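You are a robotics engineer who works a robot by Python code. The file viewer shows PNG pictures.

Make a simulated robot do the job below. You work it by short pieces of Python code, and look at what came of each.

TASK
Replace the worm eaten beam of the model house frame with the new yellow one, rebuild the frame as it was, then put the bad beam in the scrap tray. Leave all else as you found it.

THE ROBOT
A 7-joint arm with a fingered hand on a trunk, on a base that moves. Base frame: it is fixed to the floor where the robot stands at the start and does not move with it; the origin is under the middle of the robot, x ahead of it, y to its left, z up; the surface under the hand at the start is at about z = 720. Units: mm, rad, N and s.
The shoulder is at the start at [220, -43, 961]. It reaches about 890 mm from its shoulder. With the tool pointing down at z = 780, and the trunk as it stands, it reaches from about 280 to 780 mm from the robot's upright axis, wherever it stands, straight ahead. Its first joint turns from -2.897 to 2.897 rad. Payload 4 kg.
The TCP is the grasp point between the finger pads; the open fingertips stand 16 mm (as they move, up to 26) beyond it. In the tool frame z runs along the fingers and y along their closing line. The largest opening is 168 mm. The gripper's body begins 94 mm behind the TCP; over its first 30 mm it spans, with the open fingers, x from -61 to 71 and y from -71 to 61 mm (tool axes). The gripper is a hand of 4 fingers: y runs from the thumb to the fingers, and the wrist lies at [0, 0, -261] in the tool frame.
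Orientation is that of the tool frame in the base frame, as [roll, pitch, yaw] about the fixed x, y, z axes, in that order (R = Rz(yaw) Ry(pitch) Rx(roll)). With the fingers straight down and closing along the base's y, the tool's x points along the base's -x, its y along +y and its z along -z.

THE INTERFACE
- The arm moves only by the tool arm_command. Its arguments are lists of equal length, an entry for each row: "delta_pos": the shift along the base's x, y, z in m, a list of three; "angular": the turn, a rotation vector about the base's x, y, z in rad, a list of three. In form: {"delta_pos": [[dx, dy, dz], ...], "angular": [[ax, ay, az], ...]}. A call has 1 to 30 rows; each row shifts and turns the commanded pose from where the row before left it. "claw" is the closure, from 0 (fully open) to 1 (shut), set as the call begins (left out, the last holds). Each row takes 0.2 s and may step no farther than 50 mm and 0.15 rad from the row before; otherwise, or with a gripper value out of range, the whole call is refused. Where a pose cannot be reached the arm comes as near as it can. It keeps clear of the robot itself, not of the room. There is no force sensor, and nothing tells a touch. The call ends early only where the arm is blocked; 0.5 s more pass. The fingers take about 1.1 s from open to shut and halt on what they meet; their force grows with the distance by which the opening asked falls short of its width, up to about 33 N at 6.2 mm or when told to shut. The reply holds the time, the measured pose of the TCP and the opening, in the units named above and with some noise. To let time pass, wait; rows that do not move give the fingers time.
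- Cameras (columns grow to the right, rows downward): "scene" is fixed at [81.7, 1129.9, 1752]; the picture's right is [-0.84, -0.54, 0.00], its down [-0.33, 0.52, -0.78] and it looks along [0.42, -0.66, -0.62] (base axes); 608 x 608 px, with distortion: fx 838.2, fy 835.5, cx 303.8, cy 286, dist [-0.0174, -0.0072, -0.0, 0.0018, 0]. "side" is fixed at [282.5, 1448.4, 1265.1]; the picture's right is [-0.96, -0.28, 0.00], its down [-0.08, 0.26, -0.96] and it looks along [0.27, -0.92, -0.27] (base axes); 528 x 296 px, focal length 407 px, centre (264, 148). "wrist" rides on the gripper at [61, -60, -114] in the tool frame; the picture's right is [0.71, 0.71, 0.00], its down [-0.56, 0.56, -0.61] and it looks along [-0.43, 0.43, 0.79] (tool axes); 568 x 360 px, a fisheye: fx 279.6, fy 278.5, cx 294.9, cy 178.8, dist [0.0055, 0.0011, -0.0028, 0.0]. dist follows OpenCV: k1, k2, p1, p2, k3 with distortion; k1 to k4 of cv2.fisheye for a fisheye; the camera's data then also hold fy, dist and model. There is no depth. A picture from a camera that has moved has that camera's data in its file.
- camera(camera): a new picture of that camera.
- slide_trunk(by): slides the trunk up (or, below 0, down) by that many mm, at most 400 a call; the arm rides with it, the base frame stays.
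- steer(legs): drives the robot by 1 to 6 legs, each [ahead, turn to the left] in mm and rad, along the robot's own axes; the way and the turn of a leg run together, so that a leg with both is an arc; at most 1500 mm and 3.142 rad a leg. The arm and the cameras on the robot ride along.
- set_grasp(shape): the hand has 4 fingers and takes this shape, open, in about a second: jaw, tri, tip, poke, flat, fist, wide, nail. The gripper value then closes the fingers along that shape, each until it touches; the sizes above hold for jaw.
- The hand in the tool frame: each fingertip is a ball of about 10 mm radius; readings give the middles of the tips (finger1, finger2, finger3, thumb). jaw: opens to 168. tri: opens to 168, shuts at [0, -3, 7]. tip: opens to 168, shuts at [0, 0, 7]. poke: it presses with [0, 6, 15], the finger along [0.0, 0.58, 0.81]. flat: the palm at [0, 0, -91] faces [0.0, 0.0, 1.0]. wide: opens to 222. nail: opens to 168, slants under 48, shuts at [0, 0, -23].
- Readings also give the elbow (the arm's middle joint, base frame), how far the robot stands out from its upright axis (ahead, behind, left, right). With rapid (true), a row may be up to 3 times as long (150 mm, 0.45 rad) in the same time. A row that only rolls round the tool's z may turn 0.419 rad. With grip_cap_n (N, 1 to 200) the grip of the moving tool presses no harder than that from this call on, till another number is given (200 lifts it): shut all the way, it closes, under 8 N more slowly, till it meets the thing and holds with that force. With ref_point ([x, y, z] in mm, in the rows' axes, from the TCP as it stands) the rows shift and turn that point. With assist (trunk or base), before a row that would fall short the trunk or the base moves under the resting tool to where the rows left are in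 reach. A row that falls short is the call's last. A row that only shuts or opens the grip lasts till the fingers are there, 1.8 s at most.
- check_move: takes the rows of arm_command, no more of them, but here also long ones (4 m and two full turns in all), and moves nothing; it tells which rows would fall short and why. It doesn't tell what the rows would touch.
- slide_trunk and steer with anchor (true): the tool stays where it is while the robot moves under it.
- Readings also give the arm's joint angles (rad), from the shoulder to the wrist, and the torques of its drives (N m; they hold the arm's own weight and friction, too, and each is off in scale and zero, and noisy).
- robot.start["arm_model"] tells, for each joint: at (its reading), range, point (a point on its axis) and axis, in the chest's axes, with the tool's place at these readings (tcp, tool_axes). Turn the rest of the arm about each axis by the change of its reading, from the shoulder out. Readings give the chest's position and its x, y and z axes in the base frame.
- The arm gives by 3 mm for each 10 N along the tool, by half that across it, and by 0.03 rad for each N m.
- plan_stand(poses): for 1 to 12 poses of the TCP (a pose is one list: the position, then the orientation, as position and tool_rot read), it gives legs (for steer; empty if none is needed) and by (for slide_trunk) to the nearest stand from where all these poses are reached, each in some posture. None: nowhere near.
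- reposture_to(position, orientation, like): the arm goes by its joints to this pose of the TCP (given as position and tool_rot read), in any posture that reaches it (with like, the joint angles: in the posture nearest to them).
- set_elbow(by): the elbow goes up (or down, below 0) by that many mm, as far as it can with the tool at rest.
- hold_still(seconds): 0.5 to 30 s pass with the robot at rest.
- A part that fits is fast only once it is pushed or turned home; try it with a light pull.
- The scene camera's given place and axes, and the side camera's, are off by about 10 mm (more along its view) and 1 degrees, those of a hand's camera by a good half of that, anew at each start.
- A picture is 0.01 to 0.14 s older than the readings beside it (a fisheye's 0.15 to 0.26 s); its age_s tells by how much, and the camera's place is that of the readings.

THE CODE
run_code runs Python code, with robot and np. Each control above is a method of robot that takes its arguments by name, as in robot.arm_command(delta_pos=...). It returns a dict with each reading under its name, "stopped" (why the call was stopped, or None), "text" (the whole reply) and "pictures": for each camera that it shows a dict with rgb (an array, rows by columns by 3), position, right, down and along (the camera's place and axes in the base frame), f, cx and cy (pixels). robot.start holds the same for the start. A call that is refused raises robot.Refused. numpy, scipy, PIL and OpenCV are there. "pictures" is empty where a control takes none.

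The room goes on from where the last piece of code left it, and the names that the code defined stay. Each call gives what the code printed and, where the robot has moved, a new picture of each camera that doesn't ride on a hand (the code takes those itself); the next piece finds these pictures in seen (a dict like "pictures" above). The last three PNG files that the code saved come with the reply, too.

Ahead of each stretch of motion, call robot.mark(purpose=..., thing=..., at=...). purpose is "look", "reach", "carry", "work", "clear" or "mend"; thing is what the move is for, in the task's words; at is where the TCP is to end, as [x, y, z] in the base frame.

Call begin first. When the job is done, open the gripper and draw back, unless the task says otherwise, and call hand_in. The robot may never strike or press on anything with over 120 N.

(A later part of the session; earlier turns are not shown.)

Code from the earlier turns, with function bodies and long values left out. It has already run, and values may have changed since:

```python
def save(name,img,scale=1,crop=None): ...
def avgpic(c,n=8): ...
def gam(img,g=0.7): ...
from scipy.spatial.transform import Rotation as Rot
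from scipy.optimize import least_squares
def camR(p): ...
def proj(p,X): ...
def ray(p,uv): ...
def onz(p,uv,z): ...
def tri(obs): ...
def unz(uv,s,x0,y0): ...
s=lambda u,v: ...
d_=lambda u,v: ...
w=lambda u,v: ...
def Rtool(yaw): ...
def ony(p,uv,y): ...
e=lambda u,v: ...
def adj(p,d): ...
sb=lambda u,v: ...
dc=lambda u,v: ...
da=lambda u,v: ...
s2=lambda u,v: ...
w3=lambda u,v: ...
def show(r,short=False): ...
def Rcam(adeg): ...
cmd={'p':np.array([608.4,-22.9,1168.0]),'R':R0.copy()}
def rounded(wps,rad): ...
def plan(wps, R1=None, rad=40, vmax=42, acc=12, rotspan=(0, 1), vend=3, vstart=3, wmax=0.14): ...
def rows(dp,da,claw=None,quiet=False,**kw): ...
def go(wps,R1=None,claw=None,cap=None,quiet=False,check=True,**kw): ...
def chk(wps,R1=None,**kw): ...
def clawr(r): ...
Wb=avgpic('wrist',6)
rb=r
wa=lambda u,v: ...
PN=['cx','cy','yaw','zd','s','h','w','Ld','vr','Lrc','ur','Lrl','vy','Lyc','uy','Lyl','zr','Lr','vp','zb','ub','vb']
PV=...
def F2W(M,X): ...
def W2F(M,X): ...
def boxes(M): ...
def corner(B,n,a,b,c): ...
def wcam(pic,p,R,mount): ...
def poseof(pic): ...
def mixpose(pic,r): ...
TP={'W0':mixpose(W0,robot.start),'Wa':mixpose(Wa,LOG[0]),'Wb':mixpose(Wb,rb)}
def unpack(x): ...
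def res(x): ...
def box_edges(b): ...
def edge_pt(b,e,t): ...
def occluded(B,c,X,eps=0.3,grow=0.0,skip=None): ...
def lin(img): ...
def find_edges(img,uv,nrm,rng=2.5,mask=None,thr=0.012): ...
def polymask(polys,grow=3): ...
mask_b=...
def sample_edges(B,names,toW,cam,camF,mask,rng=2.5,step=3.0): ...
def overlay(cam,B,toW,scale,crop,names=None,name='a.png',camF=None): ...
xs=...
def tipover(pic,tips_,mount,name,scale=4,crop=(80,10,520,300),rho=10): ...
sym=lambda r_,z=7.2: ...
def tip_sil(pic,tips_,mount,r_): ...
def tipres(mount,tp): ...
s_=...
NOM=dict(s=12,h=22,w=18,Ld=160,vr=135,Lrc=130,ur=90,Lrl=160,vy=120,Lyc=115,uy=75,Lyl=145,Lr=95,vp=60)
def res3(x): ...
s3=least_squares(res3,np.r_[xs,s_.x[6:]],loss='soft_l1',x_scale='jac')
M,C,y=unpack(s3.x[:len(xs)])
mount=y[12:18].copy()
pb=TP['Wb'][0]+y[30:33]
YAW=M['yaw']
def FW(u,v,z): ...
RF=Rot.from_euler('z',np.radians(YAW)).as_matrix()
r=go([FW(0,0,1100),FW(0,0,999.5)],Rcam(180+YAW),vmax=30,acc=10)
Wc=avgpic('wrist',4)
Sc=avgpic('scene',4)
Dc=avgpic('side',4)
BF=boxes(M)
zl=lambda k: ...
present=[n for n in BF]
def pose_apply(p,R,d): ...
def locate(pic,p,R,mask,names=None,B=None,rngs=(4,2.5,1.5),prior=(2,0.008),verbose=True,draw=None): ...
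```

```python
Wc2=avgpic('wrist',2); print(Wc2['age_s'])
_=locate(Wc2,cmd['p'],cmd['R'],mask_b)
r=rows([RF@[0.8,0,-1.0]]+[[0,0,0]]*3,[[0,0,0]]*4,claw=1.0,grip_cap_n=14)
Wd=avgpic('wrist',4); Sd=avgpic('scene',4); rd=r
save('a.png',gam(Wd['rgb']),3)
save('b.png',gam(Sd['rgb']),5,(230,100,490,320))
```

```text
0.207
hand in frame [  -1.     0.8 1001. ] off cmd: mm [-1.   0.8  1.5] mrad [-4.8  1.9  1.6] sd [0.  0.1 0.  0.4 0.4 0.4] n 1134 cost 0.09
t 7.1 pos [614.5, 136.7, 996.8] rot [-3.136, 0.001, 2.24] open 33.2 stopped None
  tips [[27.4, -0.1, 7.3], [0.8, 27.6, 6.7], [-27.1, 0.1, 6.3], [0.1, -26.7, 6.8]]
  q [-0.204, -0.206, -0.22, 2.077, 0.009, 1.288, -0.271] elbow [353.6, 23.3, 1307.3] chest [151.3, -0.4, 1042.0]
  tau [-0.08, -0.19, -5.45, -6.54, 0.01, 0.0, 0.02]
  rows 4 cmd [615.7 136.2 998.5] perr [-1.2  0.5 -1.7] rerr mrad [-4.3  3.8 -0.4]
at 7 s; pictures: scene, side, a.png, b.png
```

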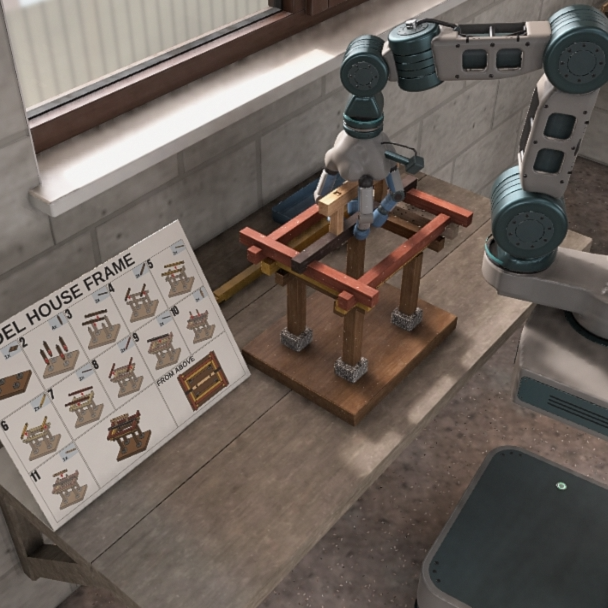

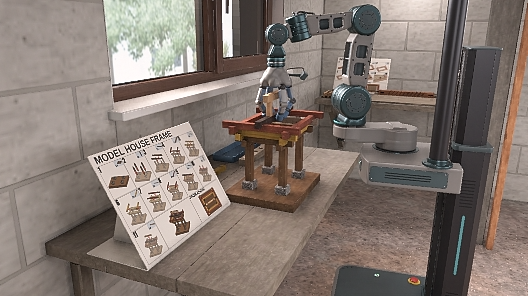

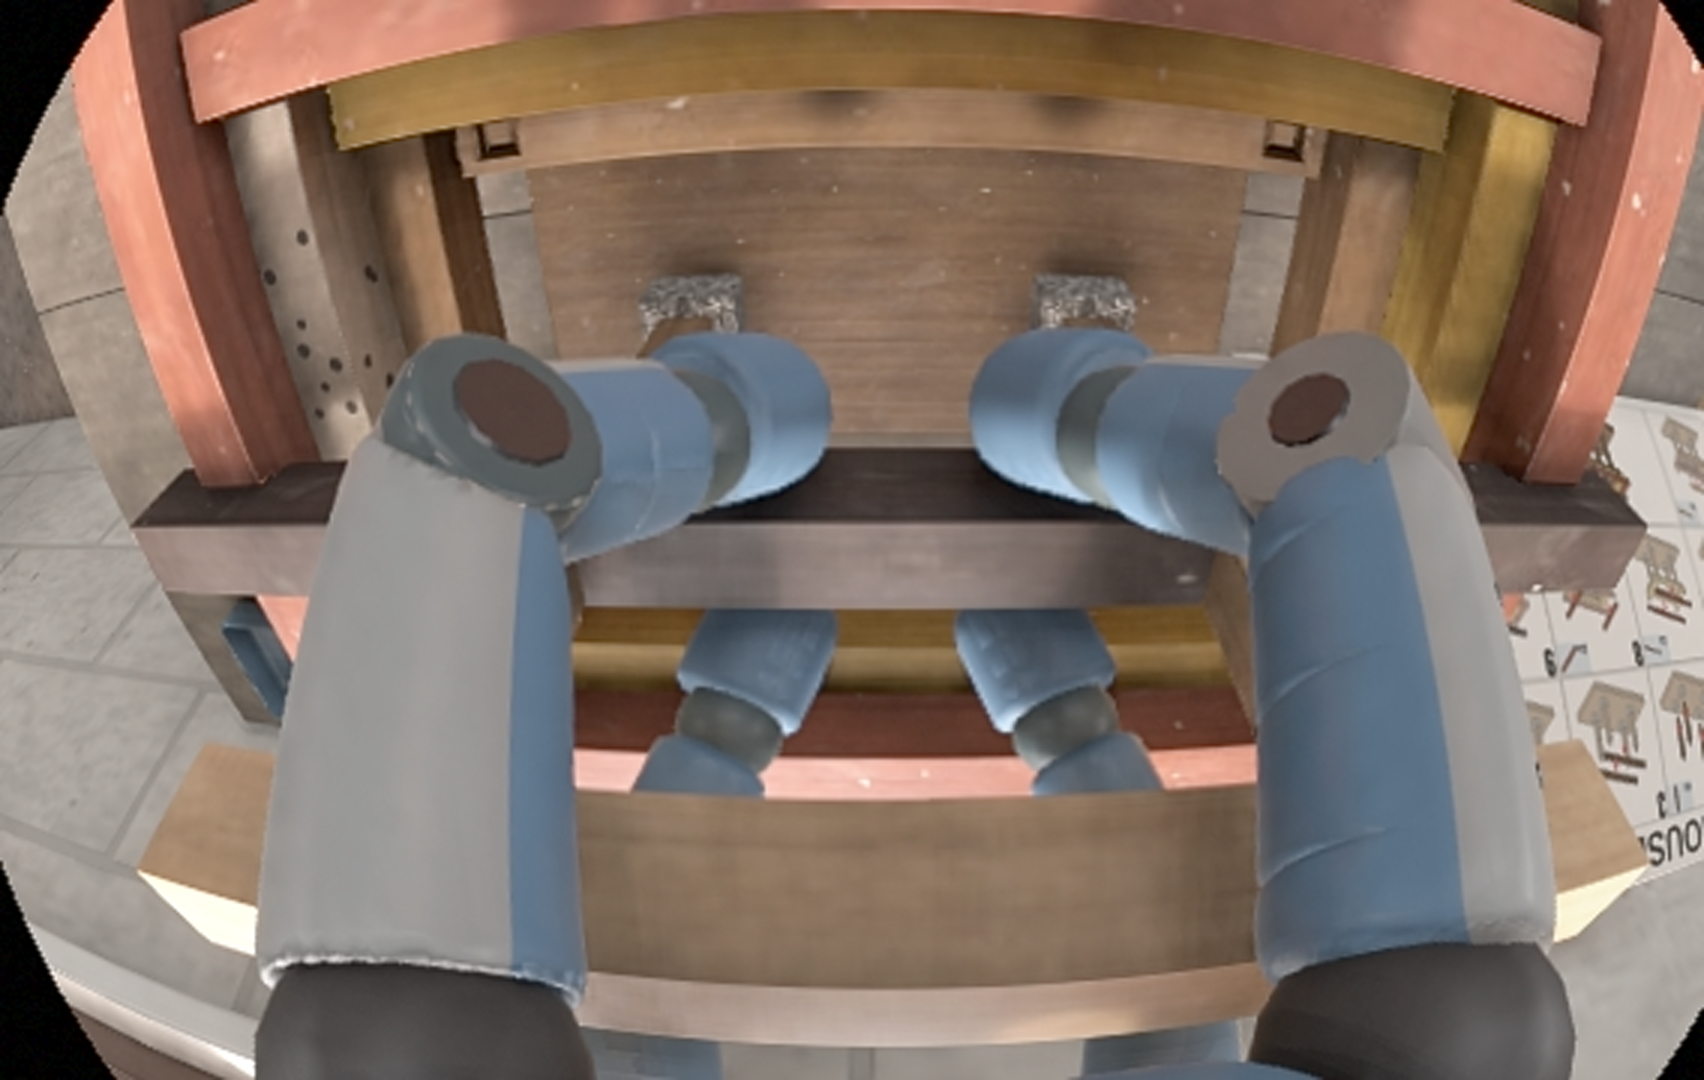

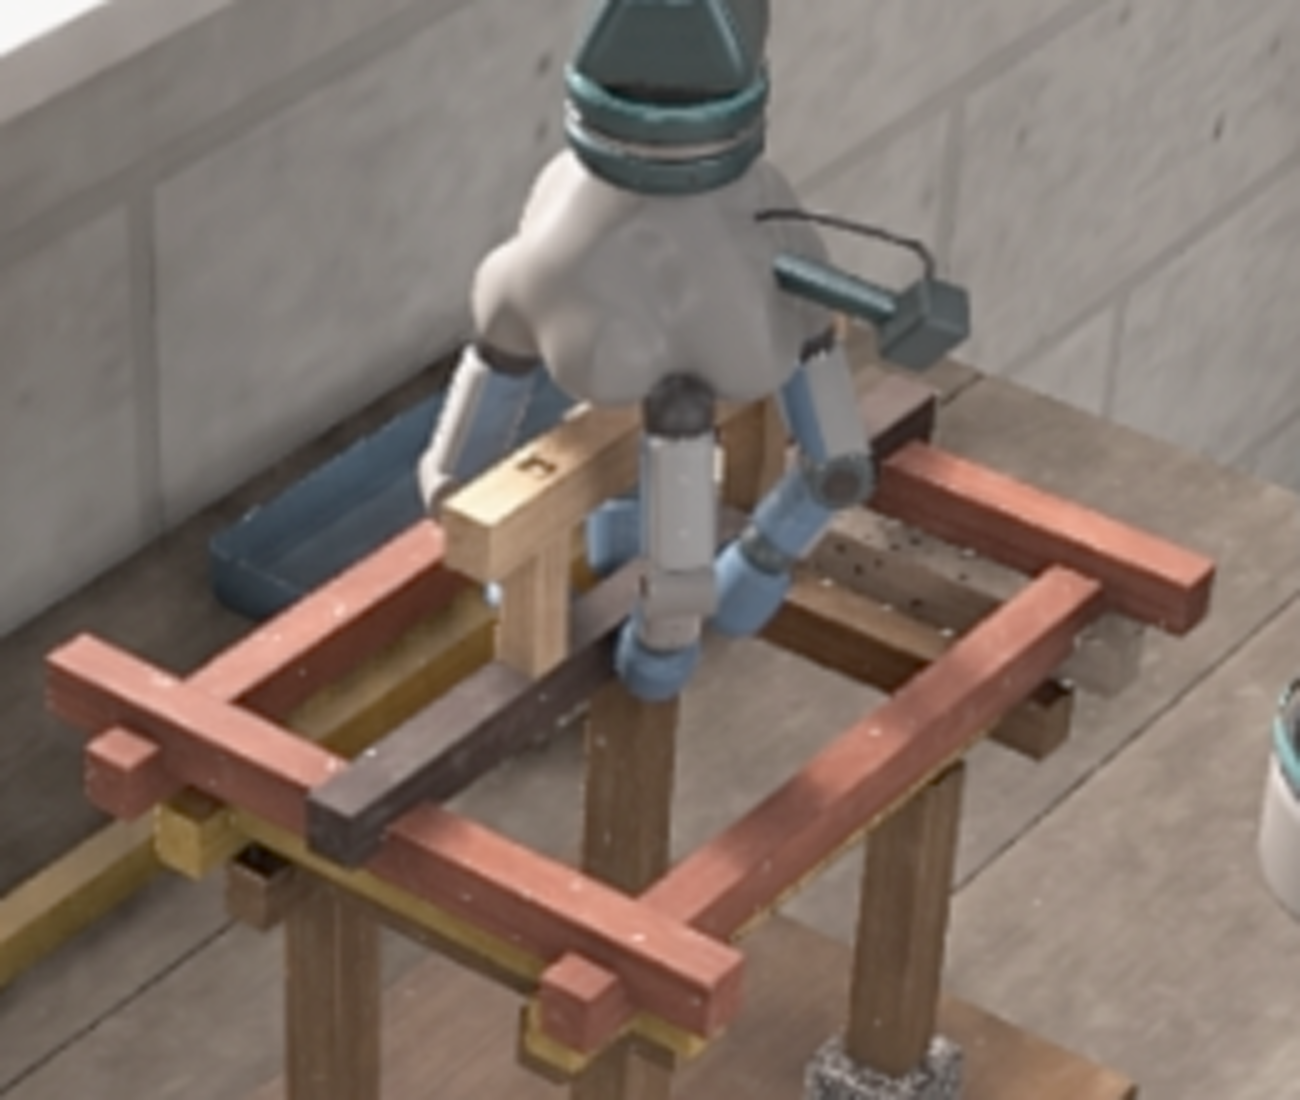

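```python
mask_c=polymask([[(450,335),(520,340),(560,360),(650,357),(690,333),(780,337),(832,400),(815,465),(750,505),(565,560),(585,1080),(250,1080),(258,900),(300,620),(350,455),(385,420),(400,365)],
 [(970,400),(1020,337),(1110,330),(1150,355),(1260,365),(1330,333),(1395,345),(1470,490),(1530,720),(1578,1080),(1250,1080),(1250,555),(1060,505),(985,460)],
 [(700,605),(840,605),(835,650),(770,800),(700,950),(700,1080),(585,1080),(585,850),(678,680)],[(955,605),(1090,605),(1115,680),(1200,850),(1250,1080),(1100,1080),(1100,950),(1025,800),(957,650)]])
HELD={}
def fitpart(pic,p,R,B,held,mask,T0=None,rngs=(4,2.5,1.5),verbose=True,draw=None,occ=None,prior=(3,0.03)):
    # pose of a group of boxes (their own coordinates B) : world = t + Q @ (X - c)
    t,Q,c=T0; Bh={n:B[n] for n in held}; cam=wcam(pic,p,R,mount) if p is not None else pic; d=np.zeros(6)
    def mk(d):
        Q2=Rot.from_rotvec(RF@d[3:]).as_matrix()@Q; t2=t+RF@d[:3]
        return t2,Q2,(lambda X:t2+(np.atleast_2d(X)-c)@Q2.T)
    for rng in rngs:
        t2,Q2,toW=mk(d); cF=c+Q2.T@(cam['position']-t2)
        E=sample_edges(Bh,held,toW,cam,cF,mask,rng,step=2.0)
        X=np.vstack([edge_pt(Bh[n],e,tt) for n,e,tt,uv,nr,wt in E]); uv=np.vstack([q[3] for q in E]); nr=np.vstack([q[4] for q in E])
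        wt=np.concatenate([q[5]/max(1,len(q[5])/6)**0.35 for q in E])
        f=lambda d:np.r_[((proj(cam,mk(d)[2](X))-uv)*nr).sum(1)*wt/0.35,d[:3]/prior[0],d[3:]/prior[1]]
        so=least_squares(f,d,loss='cauchy',x_scale=[1,1,1,.005,.005,.005]); d=so.x
    t2,Q2,toW=mk(d); sd=np.sqrt(np.diag(np.linalg.inv(so.jac.T@so.jac)))
    if verbose: print('  part',held[0],'centre in frame',W2F(M,t2)[0],'turn mrad',Rot.from_matrix(RF.T@Q2).as_rotvec()*1000,'off guess',d*[1,1,1,1e3,1e3,1e3],'sd',sd*[1,1,1,1e3,1e3,1e3],'n',len(uv),'cost',round(so.cost/len(uv),2))
    if draw: overlay(cam,Bh,toW,3,(0,0,cam['rgb'].shape[1],cam['rgb'].shape[0]),held,draw,c+Q2.T@(cam['position']-t2))
    return t2,Q2,c
def centre(n): b=BF[n]; return np.array([(b[0]+b[1])/2,(b[2]+b[3])/2,(b[4]+b[5])/2])
def home(n): c=centre(n); return FW(*c),RF.copy(),c
def inhand(T,p,R): return R.T@(T[0]-p),R.T@T[1],T[2]
def fromhand(H,p,R): return p+R@H[0],R@H[1],H[2]
TOP=['dark','ridge','post-','post+']
pd,Rd,d=locate(Wd,cmd['p'],cmd['R'],mask_c,names=[n for n in present if n not in TOP+['base']])
T=fitpart(Wd,pd,Rd,BF,['dark'],mask_c,home('dark'))
GR={'dark':dict(cmd_p=cmd['p'].copy(),cmd_R=cmd['R'].copy(),p=pd,R=Rd,T=T,H=inhand(T,pd,Rd),pic=Wd)}
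robot.mark(purpose='carry',thing='dark top beam with its posts and ridge',at=FW(-60,365,740).tolist())
r=rows([[0,0,z] for z in (2,4,6,6,4,0)],[[0,0,0]]*6)
We=avgpic('wrist',4); Se=avgpic('scene',4); re_=r
save('a.png',gam(We['rgb']),3)
save('b.png',gam(Se['rgb']),5,(230,100,490,320))
```

```text
hand in frame [  0.    0.8 998.2] off cmd: mm [-0.8  0.8 -0.3] mrad [-6.2  0.6  1.7] sd [0.1 0.2 0.  1.2 0.7 0.5] n 795 cost 0.08
  part dark centre in frame [  0.2   0.4 989.1] turn mrad [-2.1 13.2  0.5] off guess [ 0.2  0.4 -0.2 -2.1 13.2  0.5] sd [0.1 1.1 0.1 4.4 4.6 3.3] n 335 cost 0.08
t 8.5 pos [616.3, 136.6, 1019.8] rot [-3.136, 0.001, 2.24] open 27.9 stopped None
  tips [[21.9, 0.4, 6.1], [0.1, 21.9, 5.7], [-22.2, 0.3, 6.5], [-0.3, -22.4, 6.5]]
  q [-0.204, -0.204, -0.232, 2.009, 0.012, 1.368, -0.274] elbow [350.5, 22.5, 1304.6] chest [151.4, -0.5, 1042.0]
  tau [0.08, -0.03, -5.22, -6.89, -0.09, 0.0, 0.0]
  rows 6 cmd [ 615.7  136.2 1020.5] perr [ 0.6  0.4 -0.7] rerr mrad [-4.3  3.8 -0.4]
at 8 s; pictures: scene, side, a.png, b.png
```

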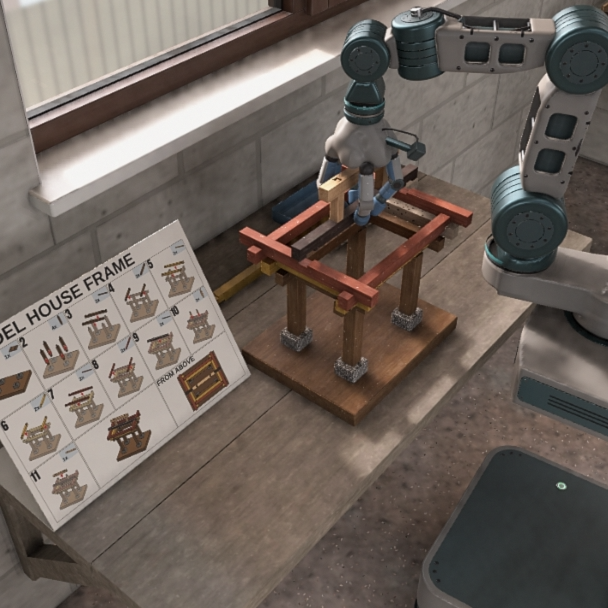

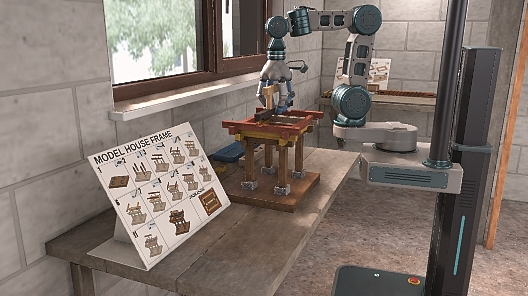

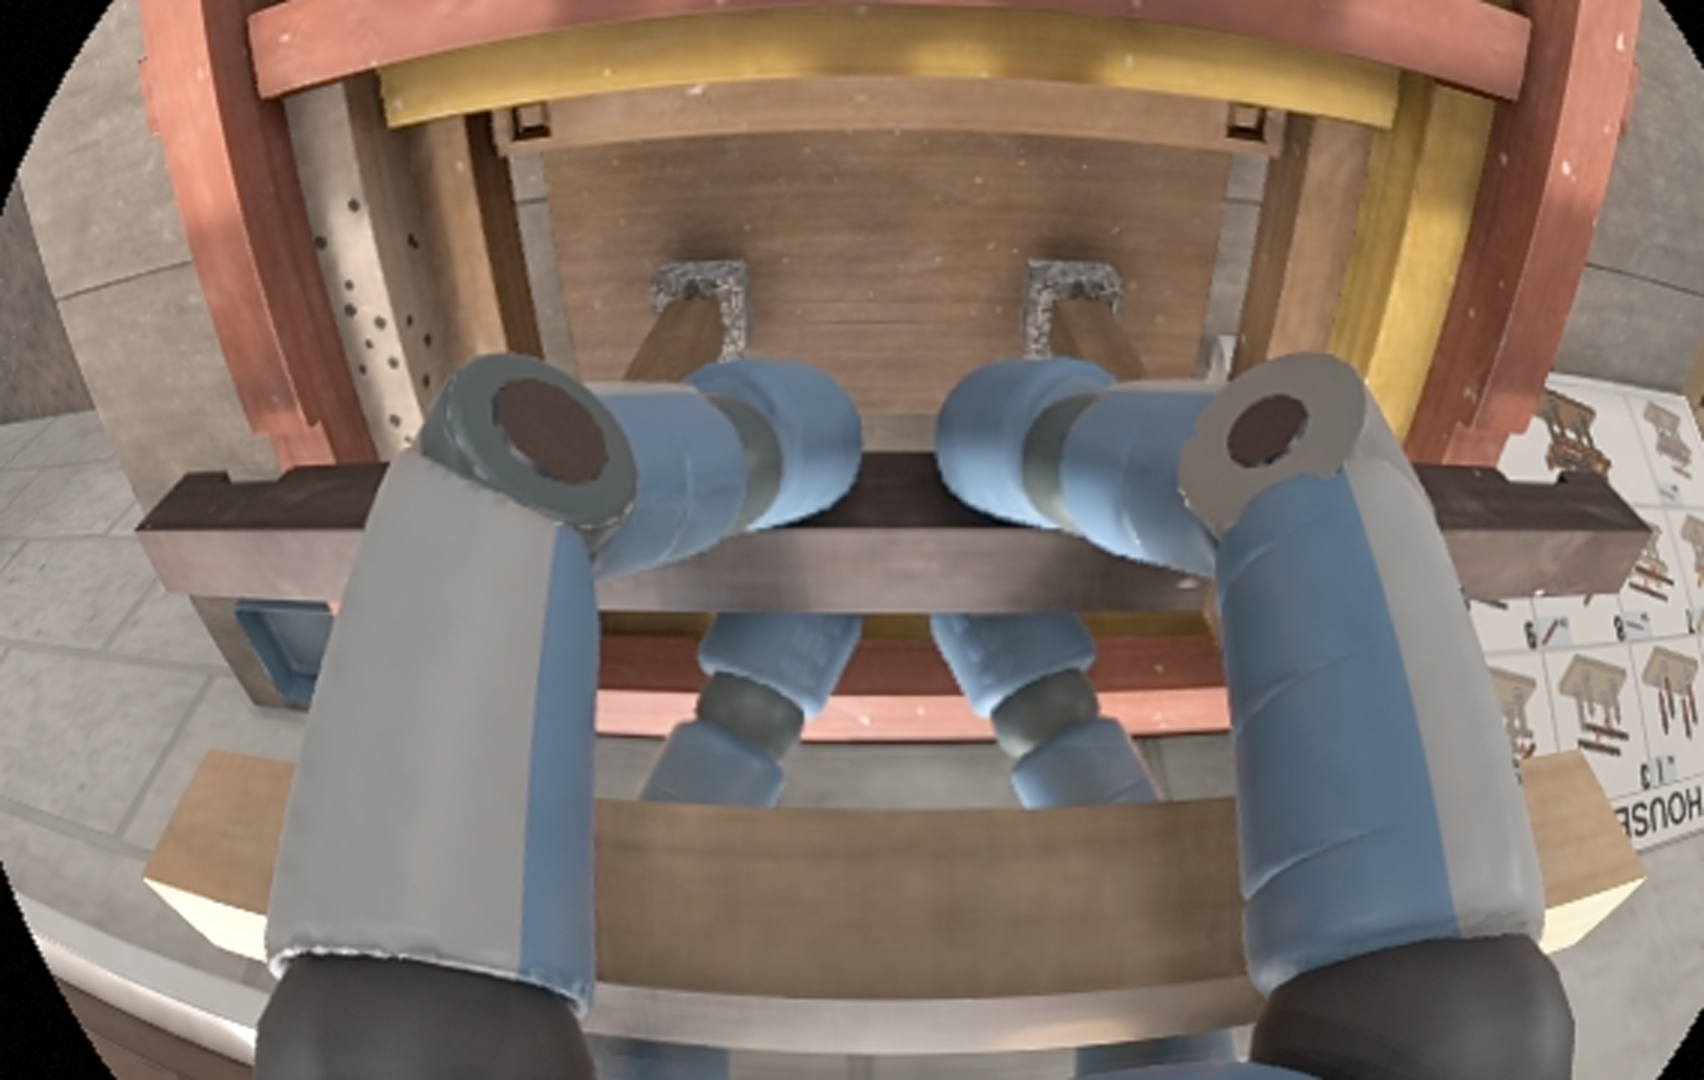

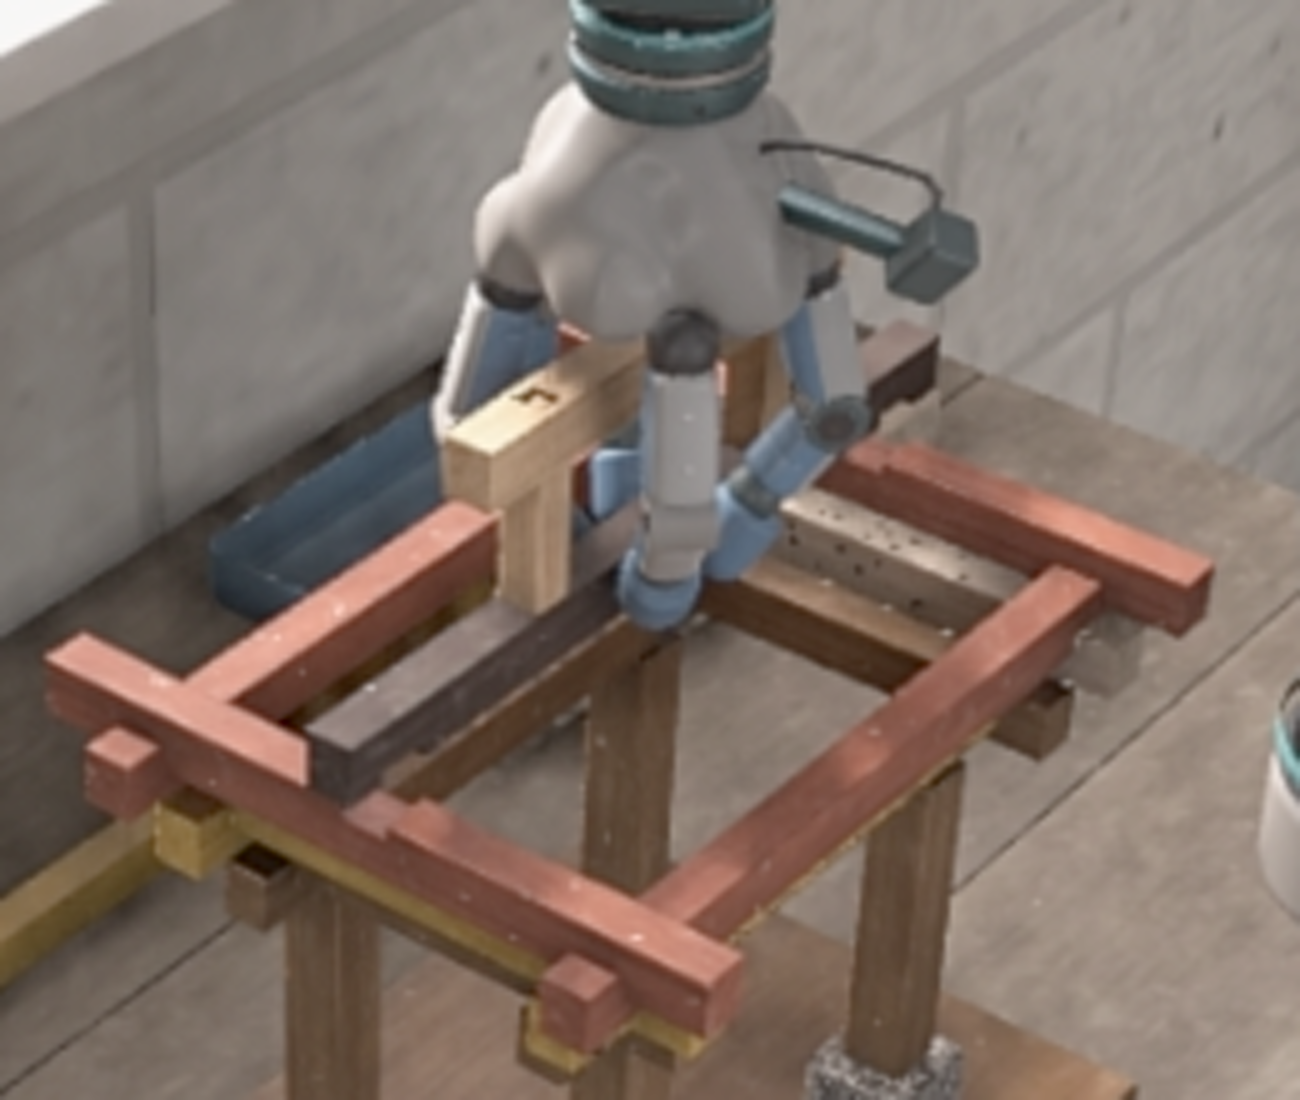

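```python
mask_h=polymask([[(480,353),(550,357),(590,382),(690,380),(730,358),(810,362),(862,430),(845,495),(780,530),(598,580),(600,1080),(250,1080),(268,920),(320,650),(385,470),(420,440),(435,385)],
 [(937,430),(985,362),(1070,356),(1110,380),(1215,385),(1290,353),(1350,360),(1420,480),(1500,720),(1578,1080),(1250,1080),(1215,578),(1020,528),(955,490)],
 [(715,610),(862,610),(858,650),(785,800),(700,950),(700,1080),(600,1080),(600,870),(698,655)],[(930,610),(1080,610),(1097,660),(1200,850),(1250,1080),(1100,1080),(1100,950),(1012,800),(932,640)]])
for n in TOP: present.remove(n)
def notch_boxes(n):
    # a beam as three layers with its notches (5 deep), in frame coordinates
    b=BF[n]; ax=0 if b[1]-b[0]>b[3]-b[2] else 1; g=9.5
    lo={'dark':[-135,135],'rc':[-90,90],'rl':[-120,120],'yc':[-75,75]}[n.rstrip('+-')]
    hi={'dark':[],'rc':[0],'rl':[-135,135],'yc':[-90,90]}[n.rstrip('+-')]
    return ax,lo,hi
pe,Re,d=locate(We,cmd['p'],cmd['R'],mask_h,names=[n for n in present if n!='base'],B={**{n:BF[n] for n in present},**{n:tuple(np.array(BF[n])+[0,0,0,0,22,22]) for n in TOP}})
Te=fitpart(We,pe,Re,BF,['dark'],mask_h,fromhand(GR['dark']['H'],pe,Re),draw='a.png')
Te2=fitpart(We,pe,Re,BF,['dark','ridge'],mask_h,fromhand(GR['dark']['H'],pe,Re),draw='b.png')
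Ts=fitpart(dict(C['S'],rgb=Se['rgb']),None,None,BF,['dark','ridge','post+'],None,Te2,rngs=(2,1.5))
```

```text
hand in frame [   0.4    1.3 1018.8] off cmd: mm [-0.4  1.3 -1.7] mrad [-7.   2.8  2. ] sd [0.1 0.2 0.1 1.8 0.9 0.9] n 668 cost 0.09
  part dark centre in frame [   1.3    0.9 1010.3] turn mrad [ 3.6 16.4  4.7] off guess [ 0.6 -0.   0.5  6.6  0.9  3.8] sd [0.1 0.9 0.1 3.8 4.2 2.8] n 344 cost 0.07
  part dark centre in frame [   1.2    1.  1010.3] turn mrad [ 3.3 10.6  4.2] off guess [ 0.6  0.2  0.6  6.3 -4.9  3.4] sd [0.  0.1 0.  0.4 0.8 0.5] n 644 cost 0.06
  part dark centre in frame [   4.2   -1.6 1008.4] turn mrad [23.3  8.3 16.2] off guess [ 3.  -2.6 -1.9 20.  -2.3 11.8] sd [1.5 2.4 1.7 3.1 3.5 3. ] n 312 cost 0.16
at 8 s; pictures: a.png, b.png
```

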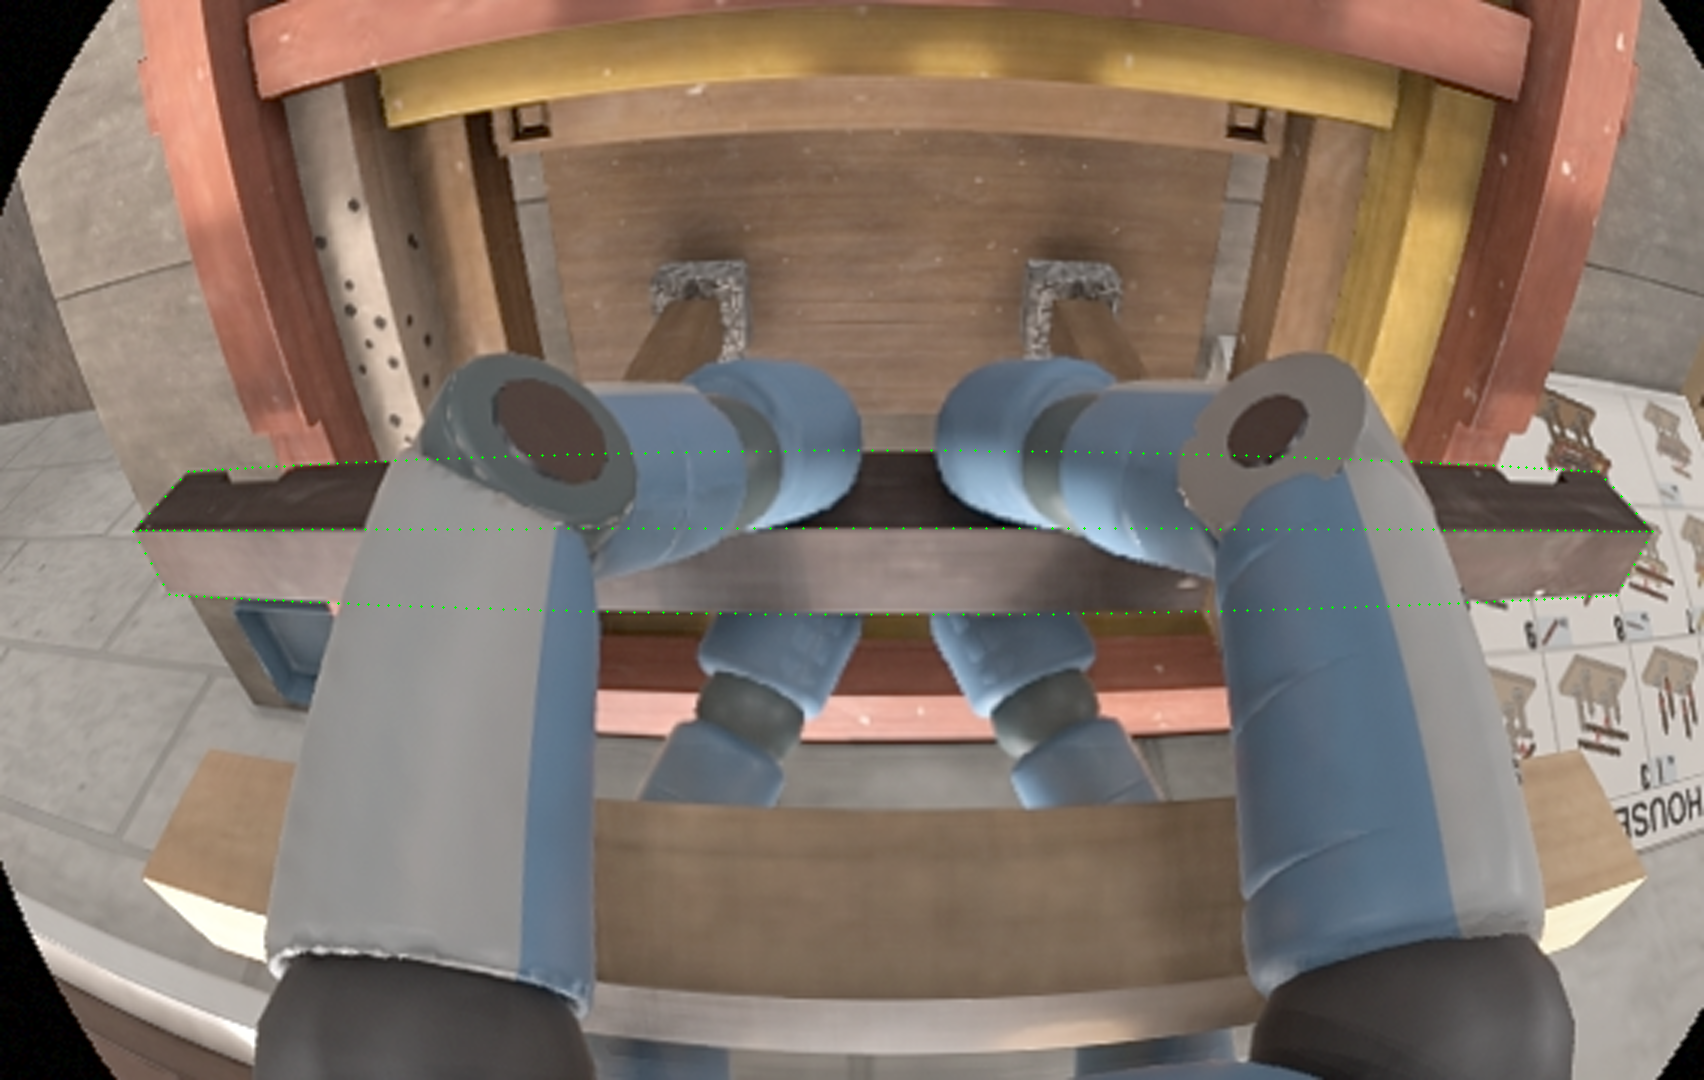

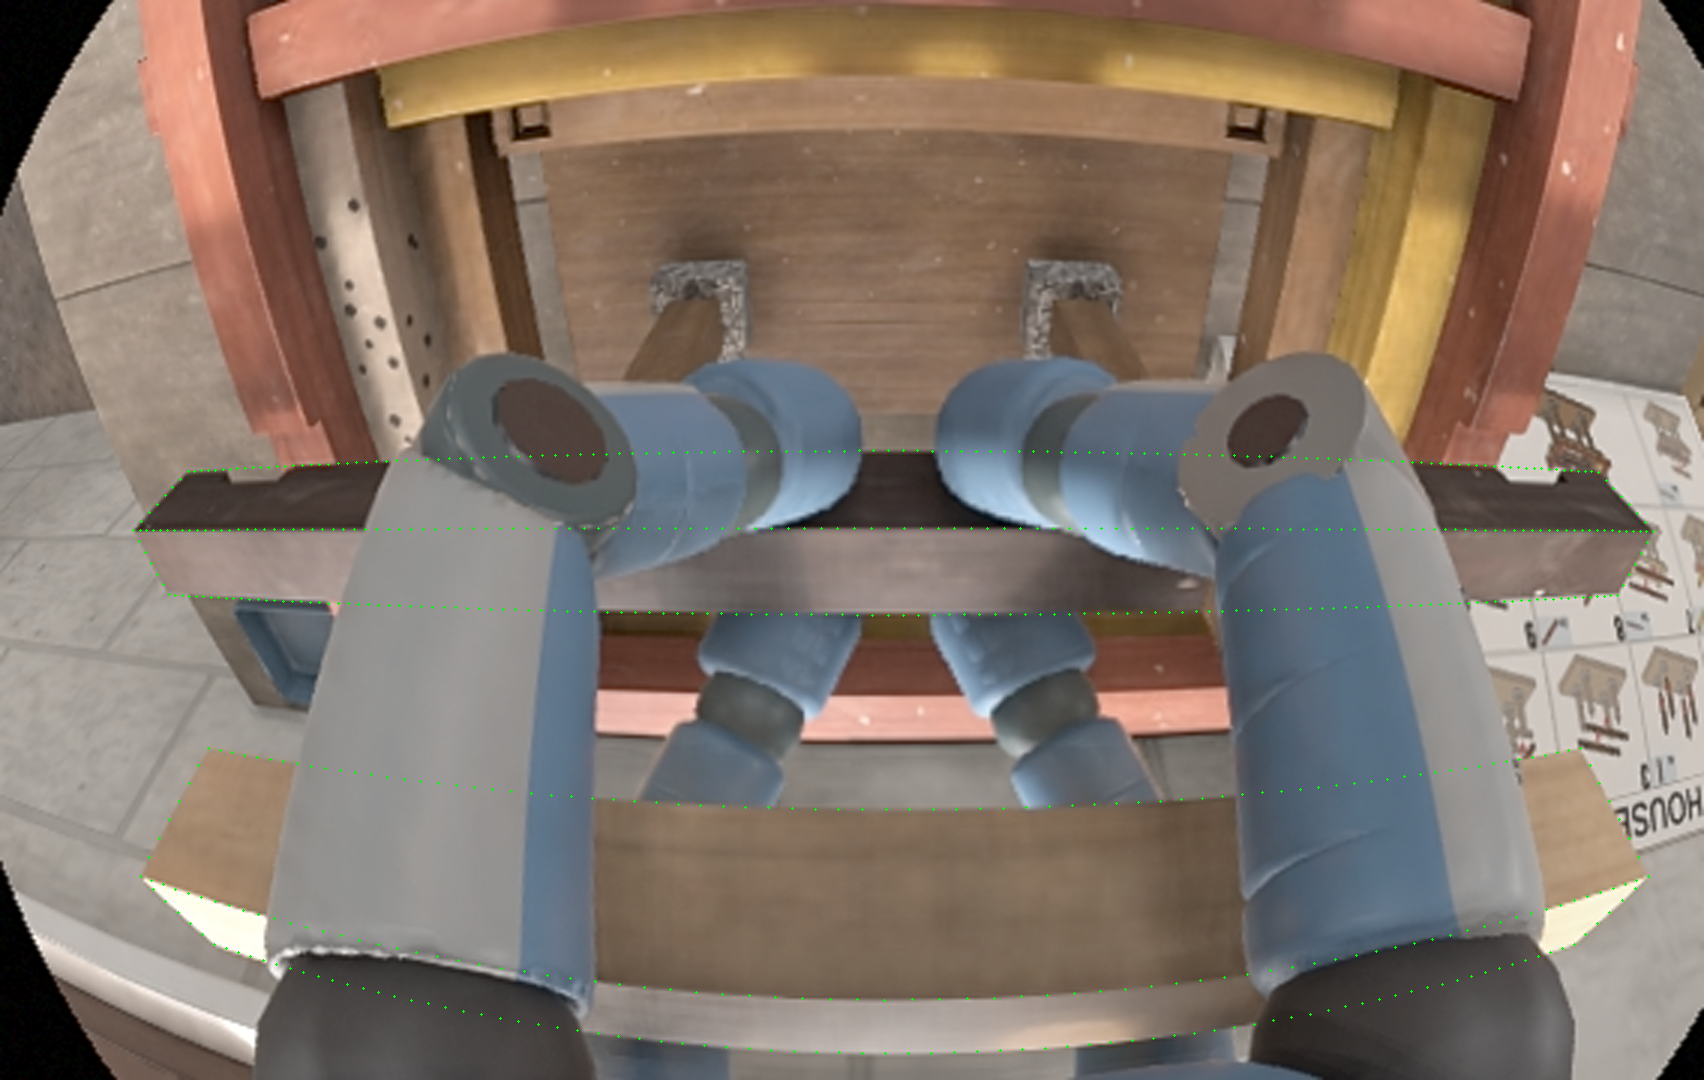

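```python
GR['dark'].update(hov_cmd=cmd['p'].copy(),hov_T=Te2,H=inhand(Te2,pe,Re),hov_pic=We)
PARK={'dark':FW(-60,370,0)}
wp=[cmd['p']+[0,0,28],FW(-60,370,1048),FW(-60,370,748)]
chk(wp,rad=[(25,60),(40,70)],vmax=40,acc=8)
dp,da=plan(wp,rad=[(25,60),(40,70)],vmax=40,acc=8)
r=rows(np.vstack([dp,[[0,0,0]]]),np.vstack([da,[[0,0,0]]]))
Wf=avgpic('wrist',4); Sf=avgpic('scene',4); Df=avgpic('side',4)
save('a.png',gam(Wf['rgb']),3)
save('b.png',gam(Sf['rgb']),4,(140,300,400,608))
save('c.png',gam(Df['rgb']),7,(180,130,340,290))
```

```text
22 every row is in reach
fingertips at the last pose, as now bent (base frame): [[584.0, 529.0, 741.0], [615.0, 525.0, 741.0], [612.0, 494.0, 741.0], [581.0, 498.0, 741.0]]
t 13.3 pos [598.0, 512.3, 747.2] rot [-3.138, 0.001, 2.242] open 27.9 stopped None
  tips [[21.9, 0.4, 6.1], [0.1, 21.9, 5.7], [-22.2, 0.3, 6.5], [-0.3, -22.4, 6.5]]
  q [-0.733, -0.257, 0.963, 1.292, 0.0, 0.892, 0.319] elbow [465.0, 309.3, 1159.3] chest [151.4, -0.2, 1042.0]
  tau [0.33, -0.36, -17.41, -5.7, 0.0, -0.03, 0.04]
  rows 23 cmd [598.1 510.8 748. ] perr [-0.1  1.5 -0.8] rerr mrad [-3.   2.2  1.6]
at 13 s; pictures: scene, side, a.png, b.png, c.png
```

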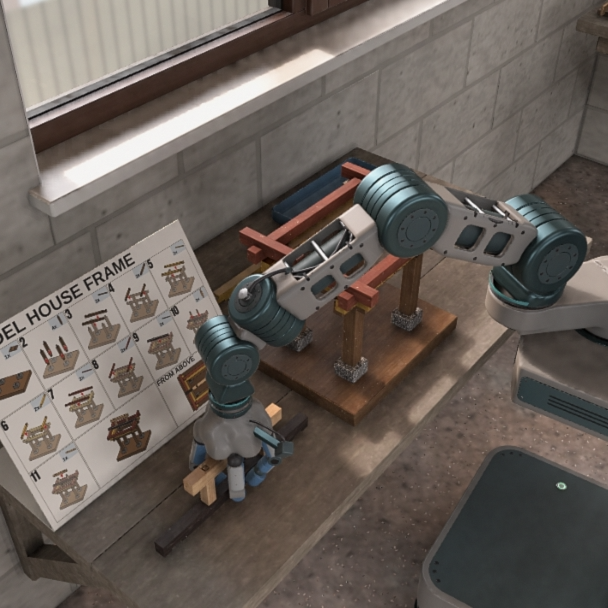

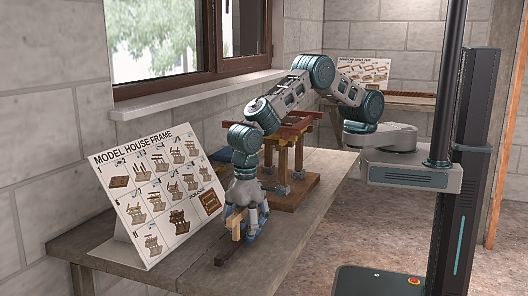

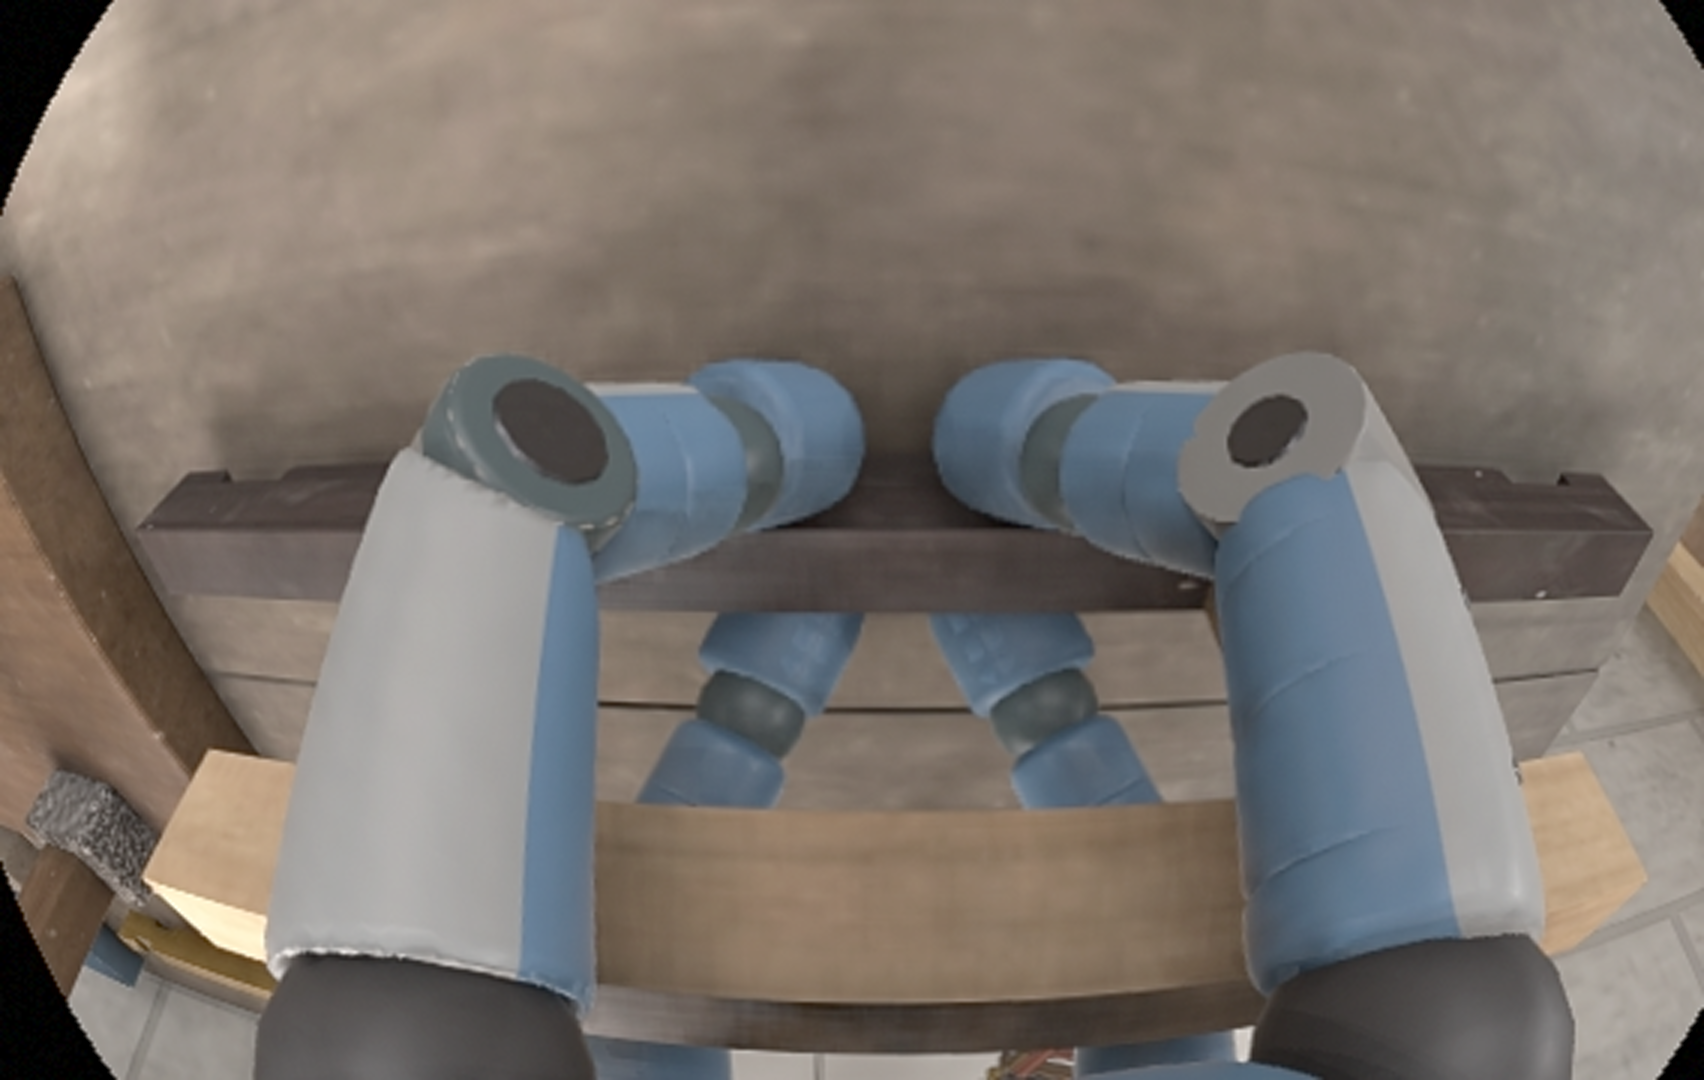

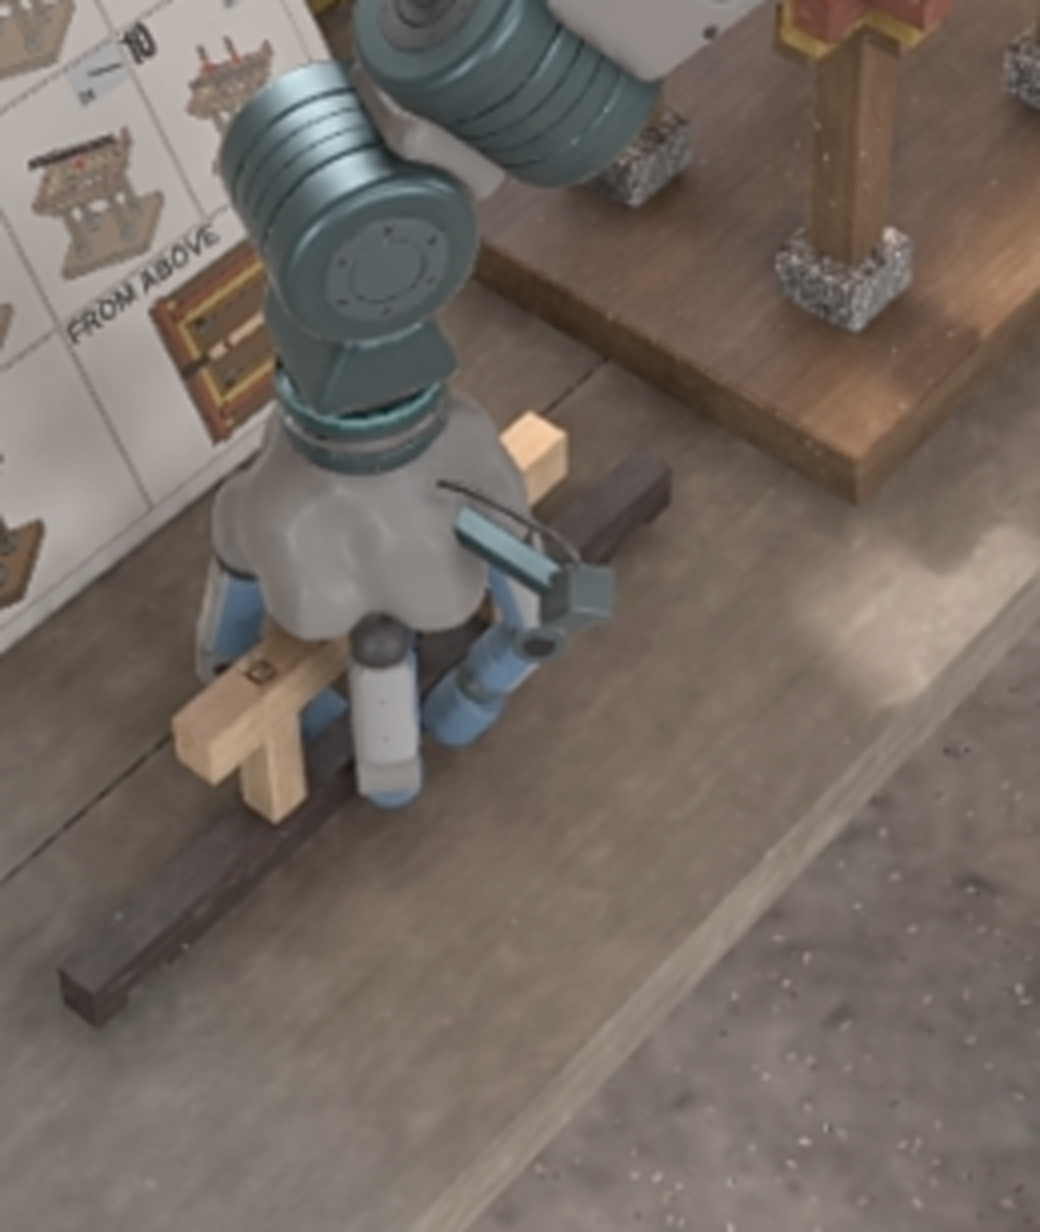

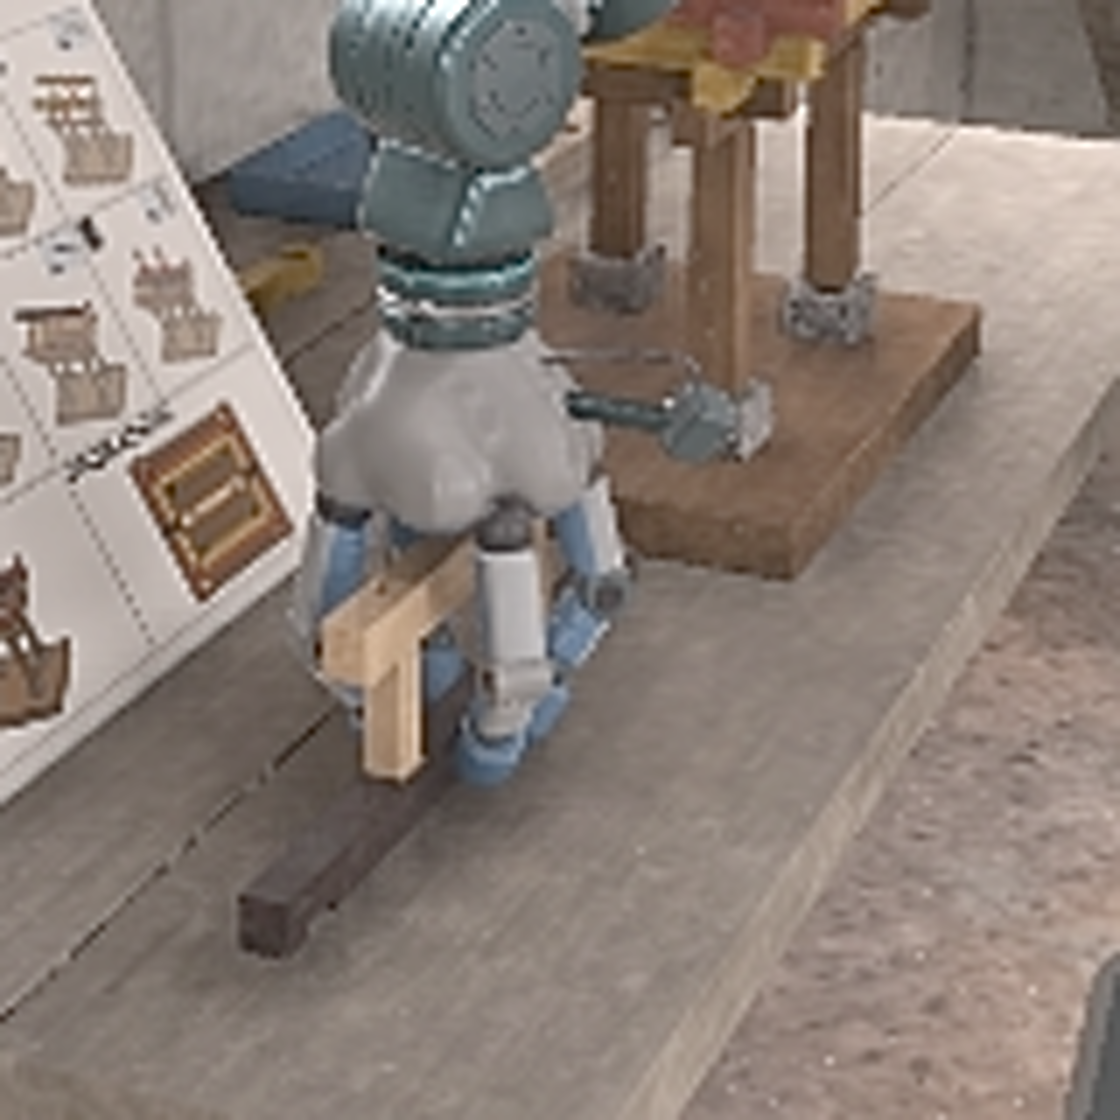

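```python
def inhand_fit(pic,n,held,mask,H,draw=None):
    p,R=cmd['p'],cmd['R']
    T=fitpart(pic,p,R,BF,held,mask,fromhand(H,p,R),draw=draw); return T,inhand(T,p,R)
T,H=inhand_fit(Wf,'dark',['dark','ridge'],mask_h,GR['dark']['H'])
r=rows([[0,0,z] for z in (-3,-2.5,-1.5,-1,0)],[[0,0,0]]*5)
Wg=avgpic('wrist',4); Sg=avgpic('scene',4)
T,H2=inhand_fit(Wg,'dark',['dark','ridge'],mask_h,H)
save('a.png',gam(Wg['rgb']),3)
save('b.png',gam(Sg['rgb']),6,(140,390,330,570))
```

```text
part dark centre in frame [-59.2 369.8 739.7] turn mrad [12.9 10.3  3.6] off guess [-0.   0.1  0.2  2.5  2.5  1.3] sd [0.1 0.1 0.  0.4 0.8 0.6] n 640 cost 0.07
t 14.7 pos [596.9, 512.3, 740.8] rot [-3.137, 0.002, 2.241] open 27.9 stopped None
  tips [[21.9, 0.4, 6.1], [0.1, 21.9, 5.7], [-22.2, 0.3, 6.5], [-0.3, -22.4, 6.5]]
  q [-0.735, -0.258, 0.977, 1.292, 0.0, 0.876, 0.319] elbow [463.9, 310.7, 1157.4] chest [151.4, -0.2, 1042.0]
  tau [-0.11, -0.03, -17.19, -5.98, -0.02, 0.07, 0.02]
  rows 5 cmd [598.1 510.8 740. ] perr [-1.2  1.5  0.8] rerr mrad [-4.4  2.4  0.6]
  part dark centre in frame [-59.2 369.8 731.7] turn mrad [17.9  0.9  4.9] off guess [-0.  -0.1  0.   5.1 -9.3  1.2] sd [0.1 0.1 0.  0.4 0.8 0.6] n 651 cost 0.08
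at 15 s; pictures: scene, side, a.png, b.png
```

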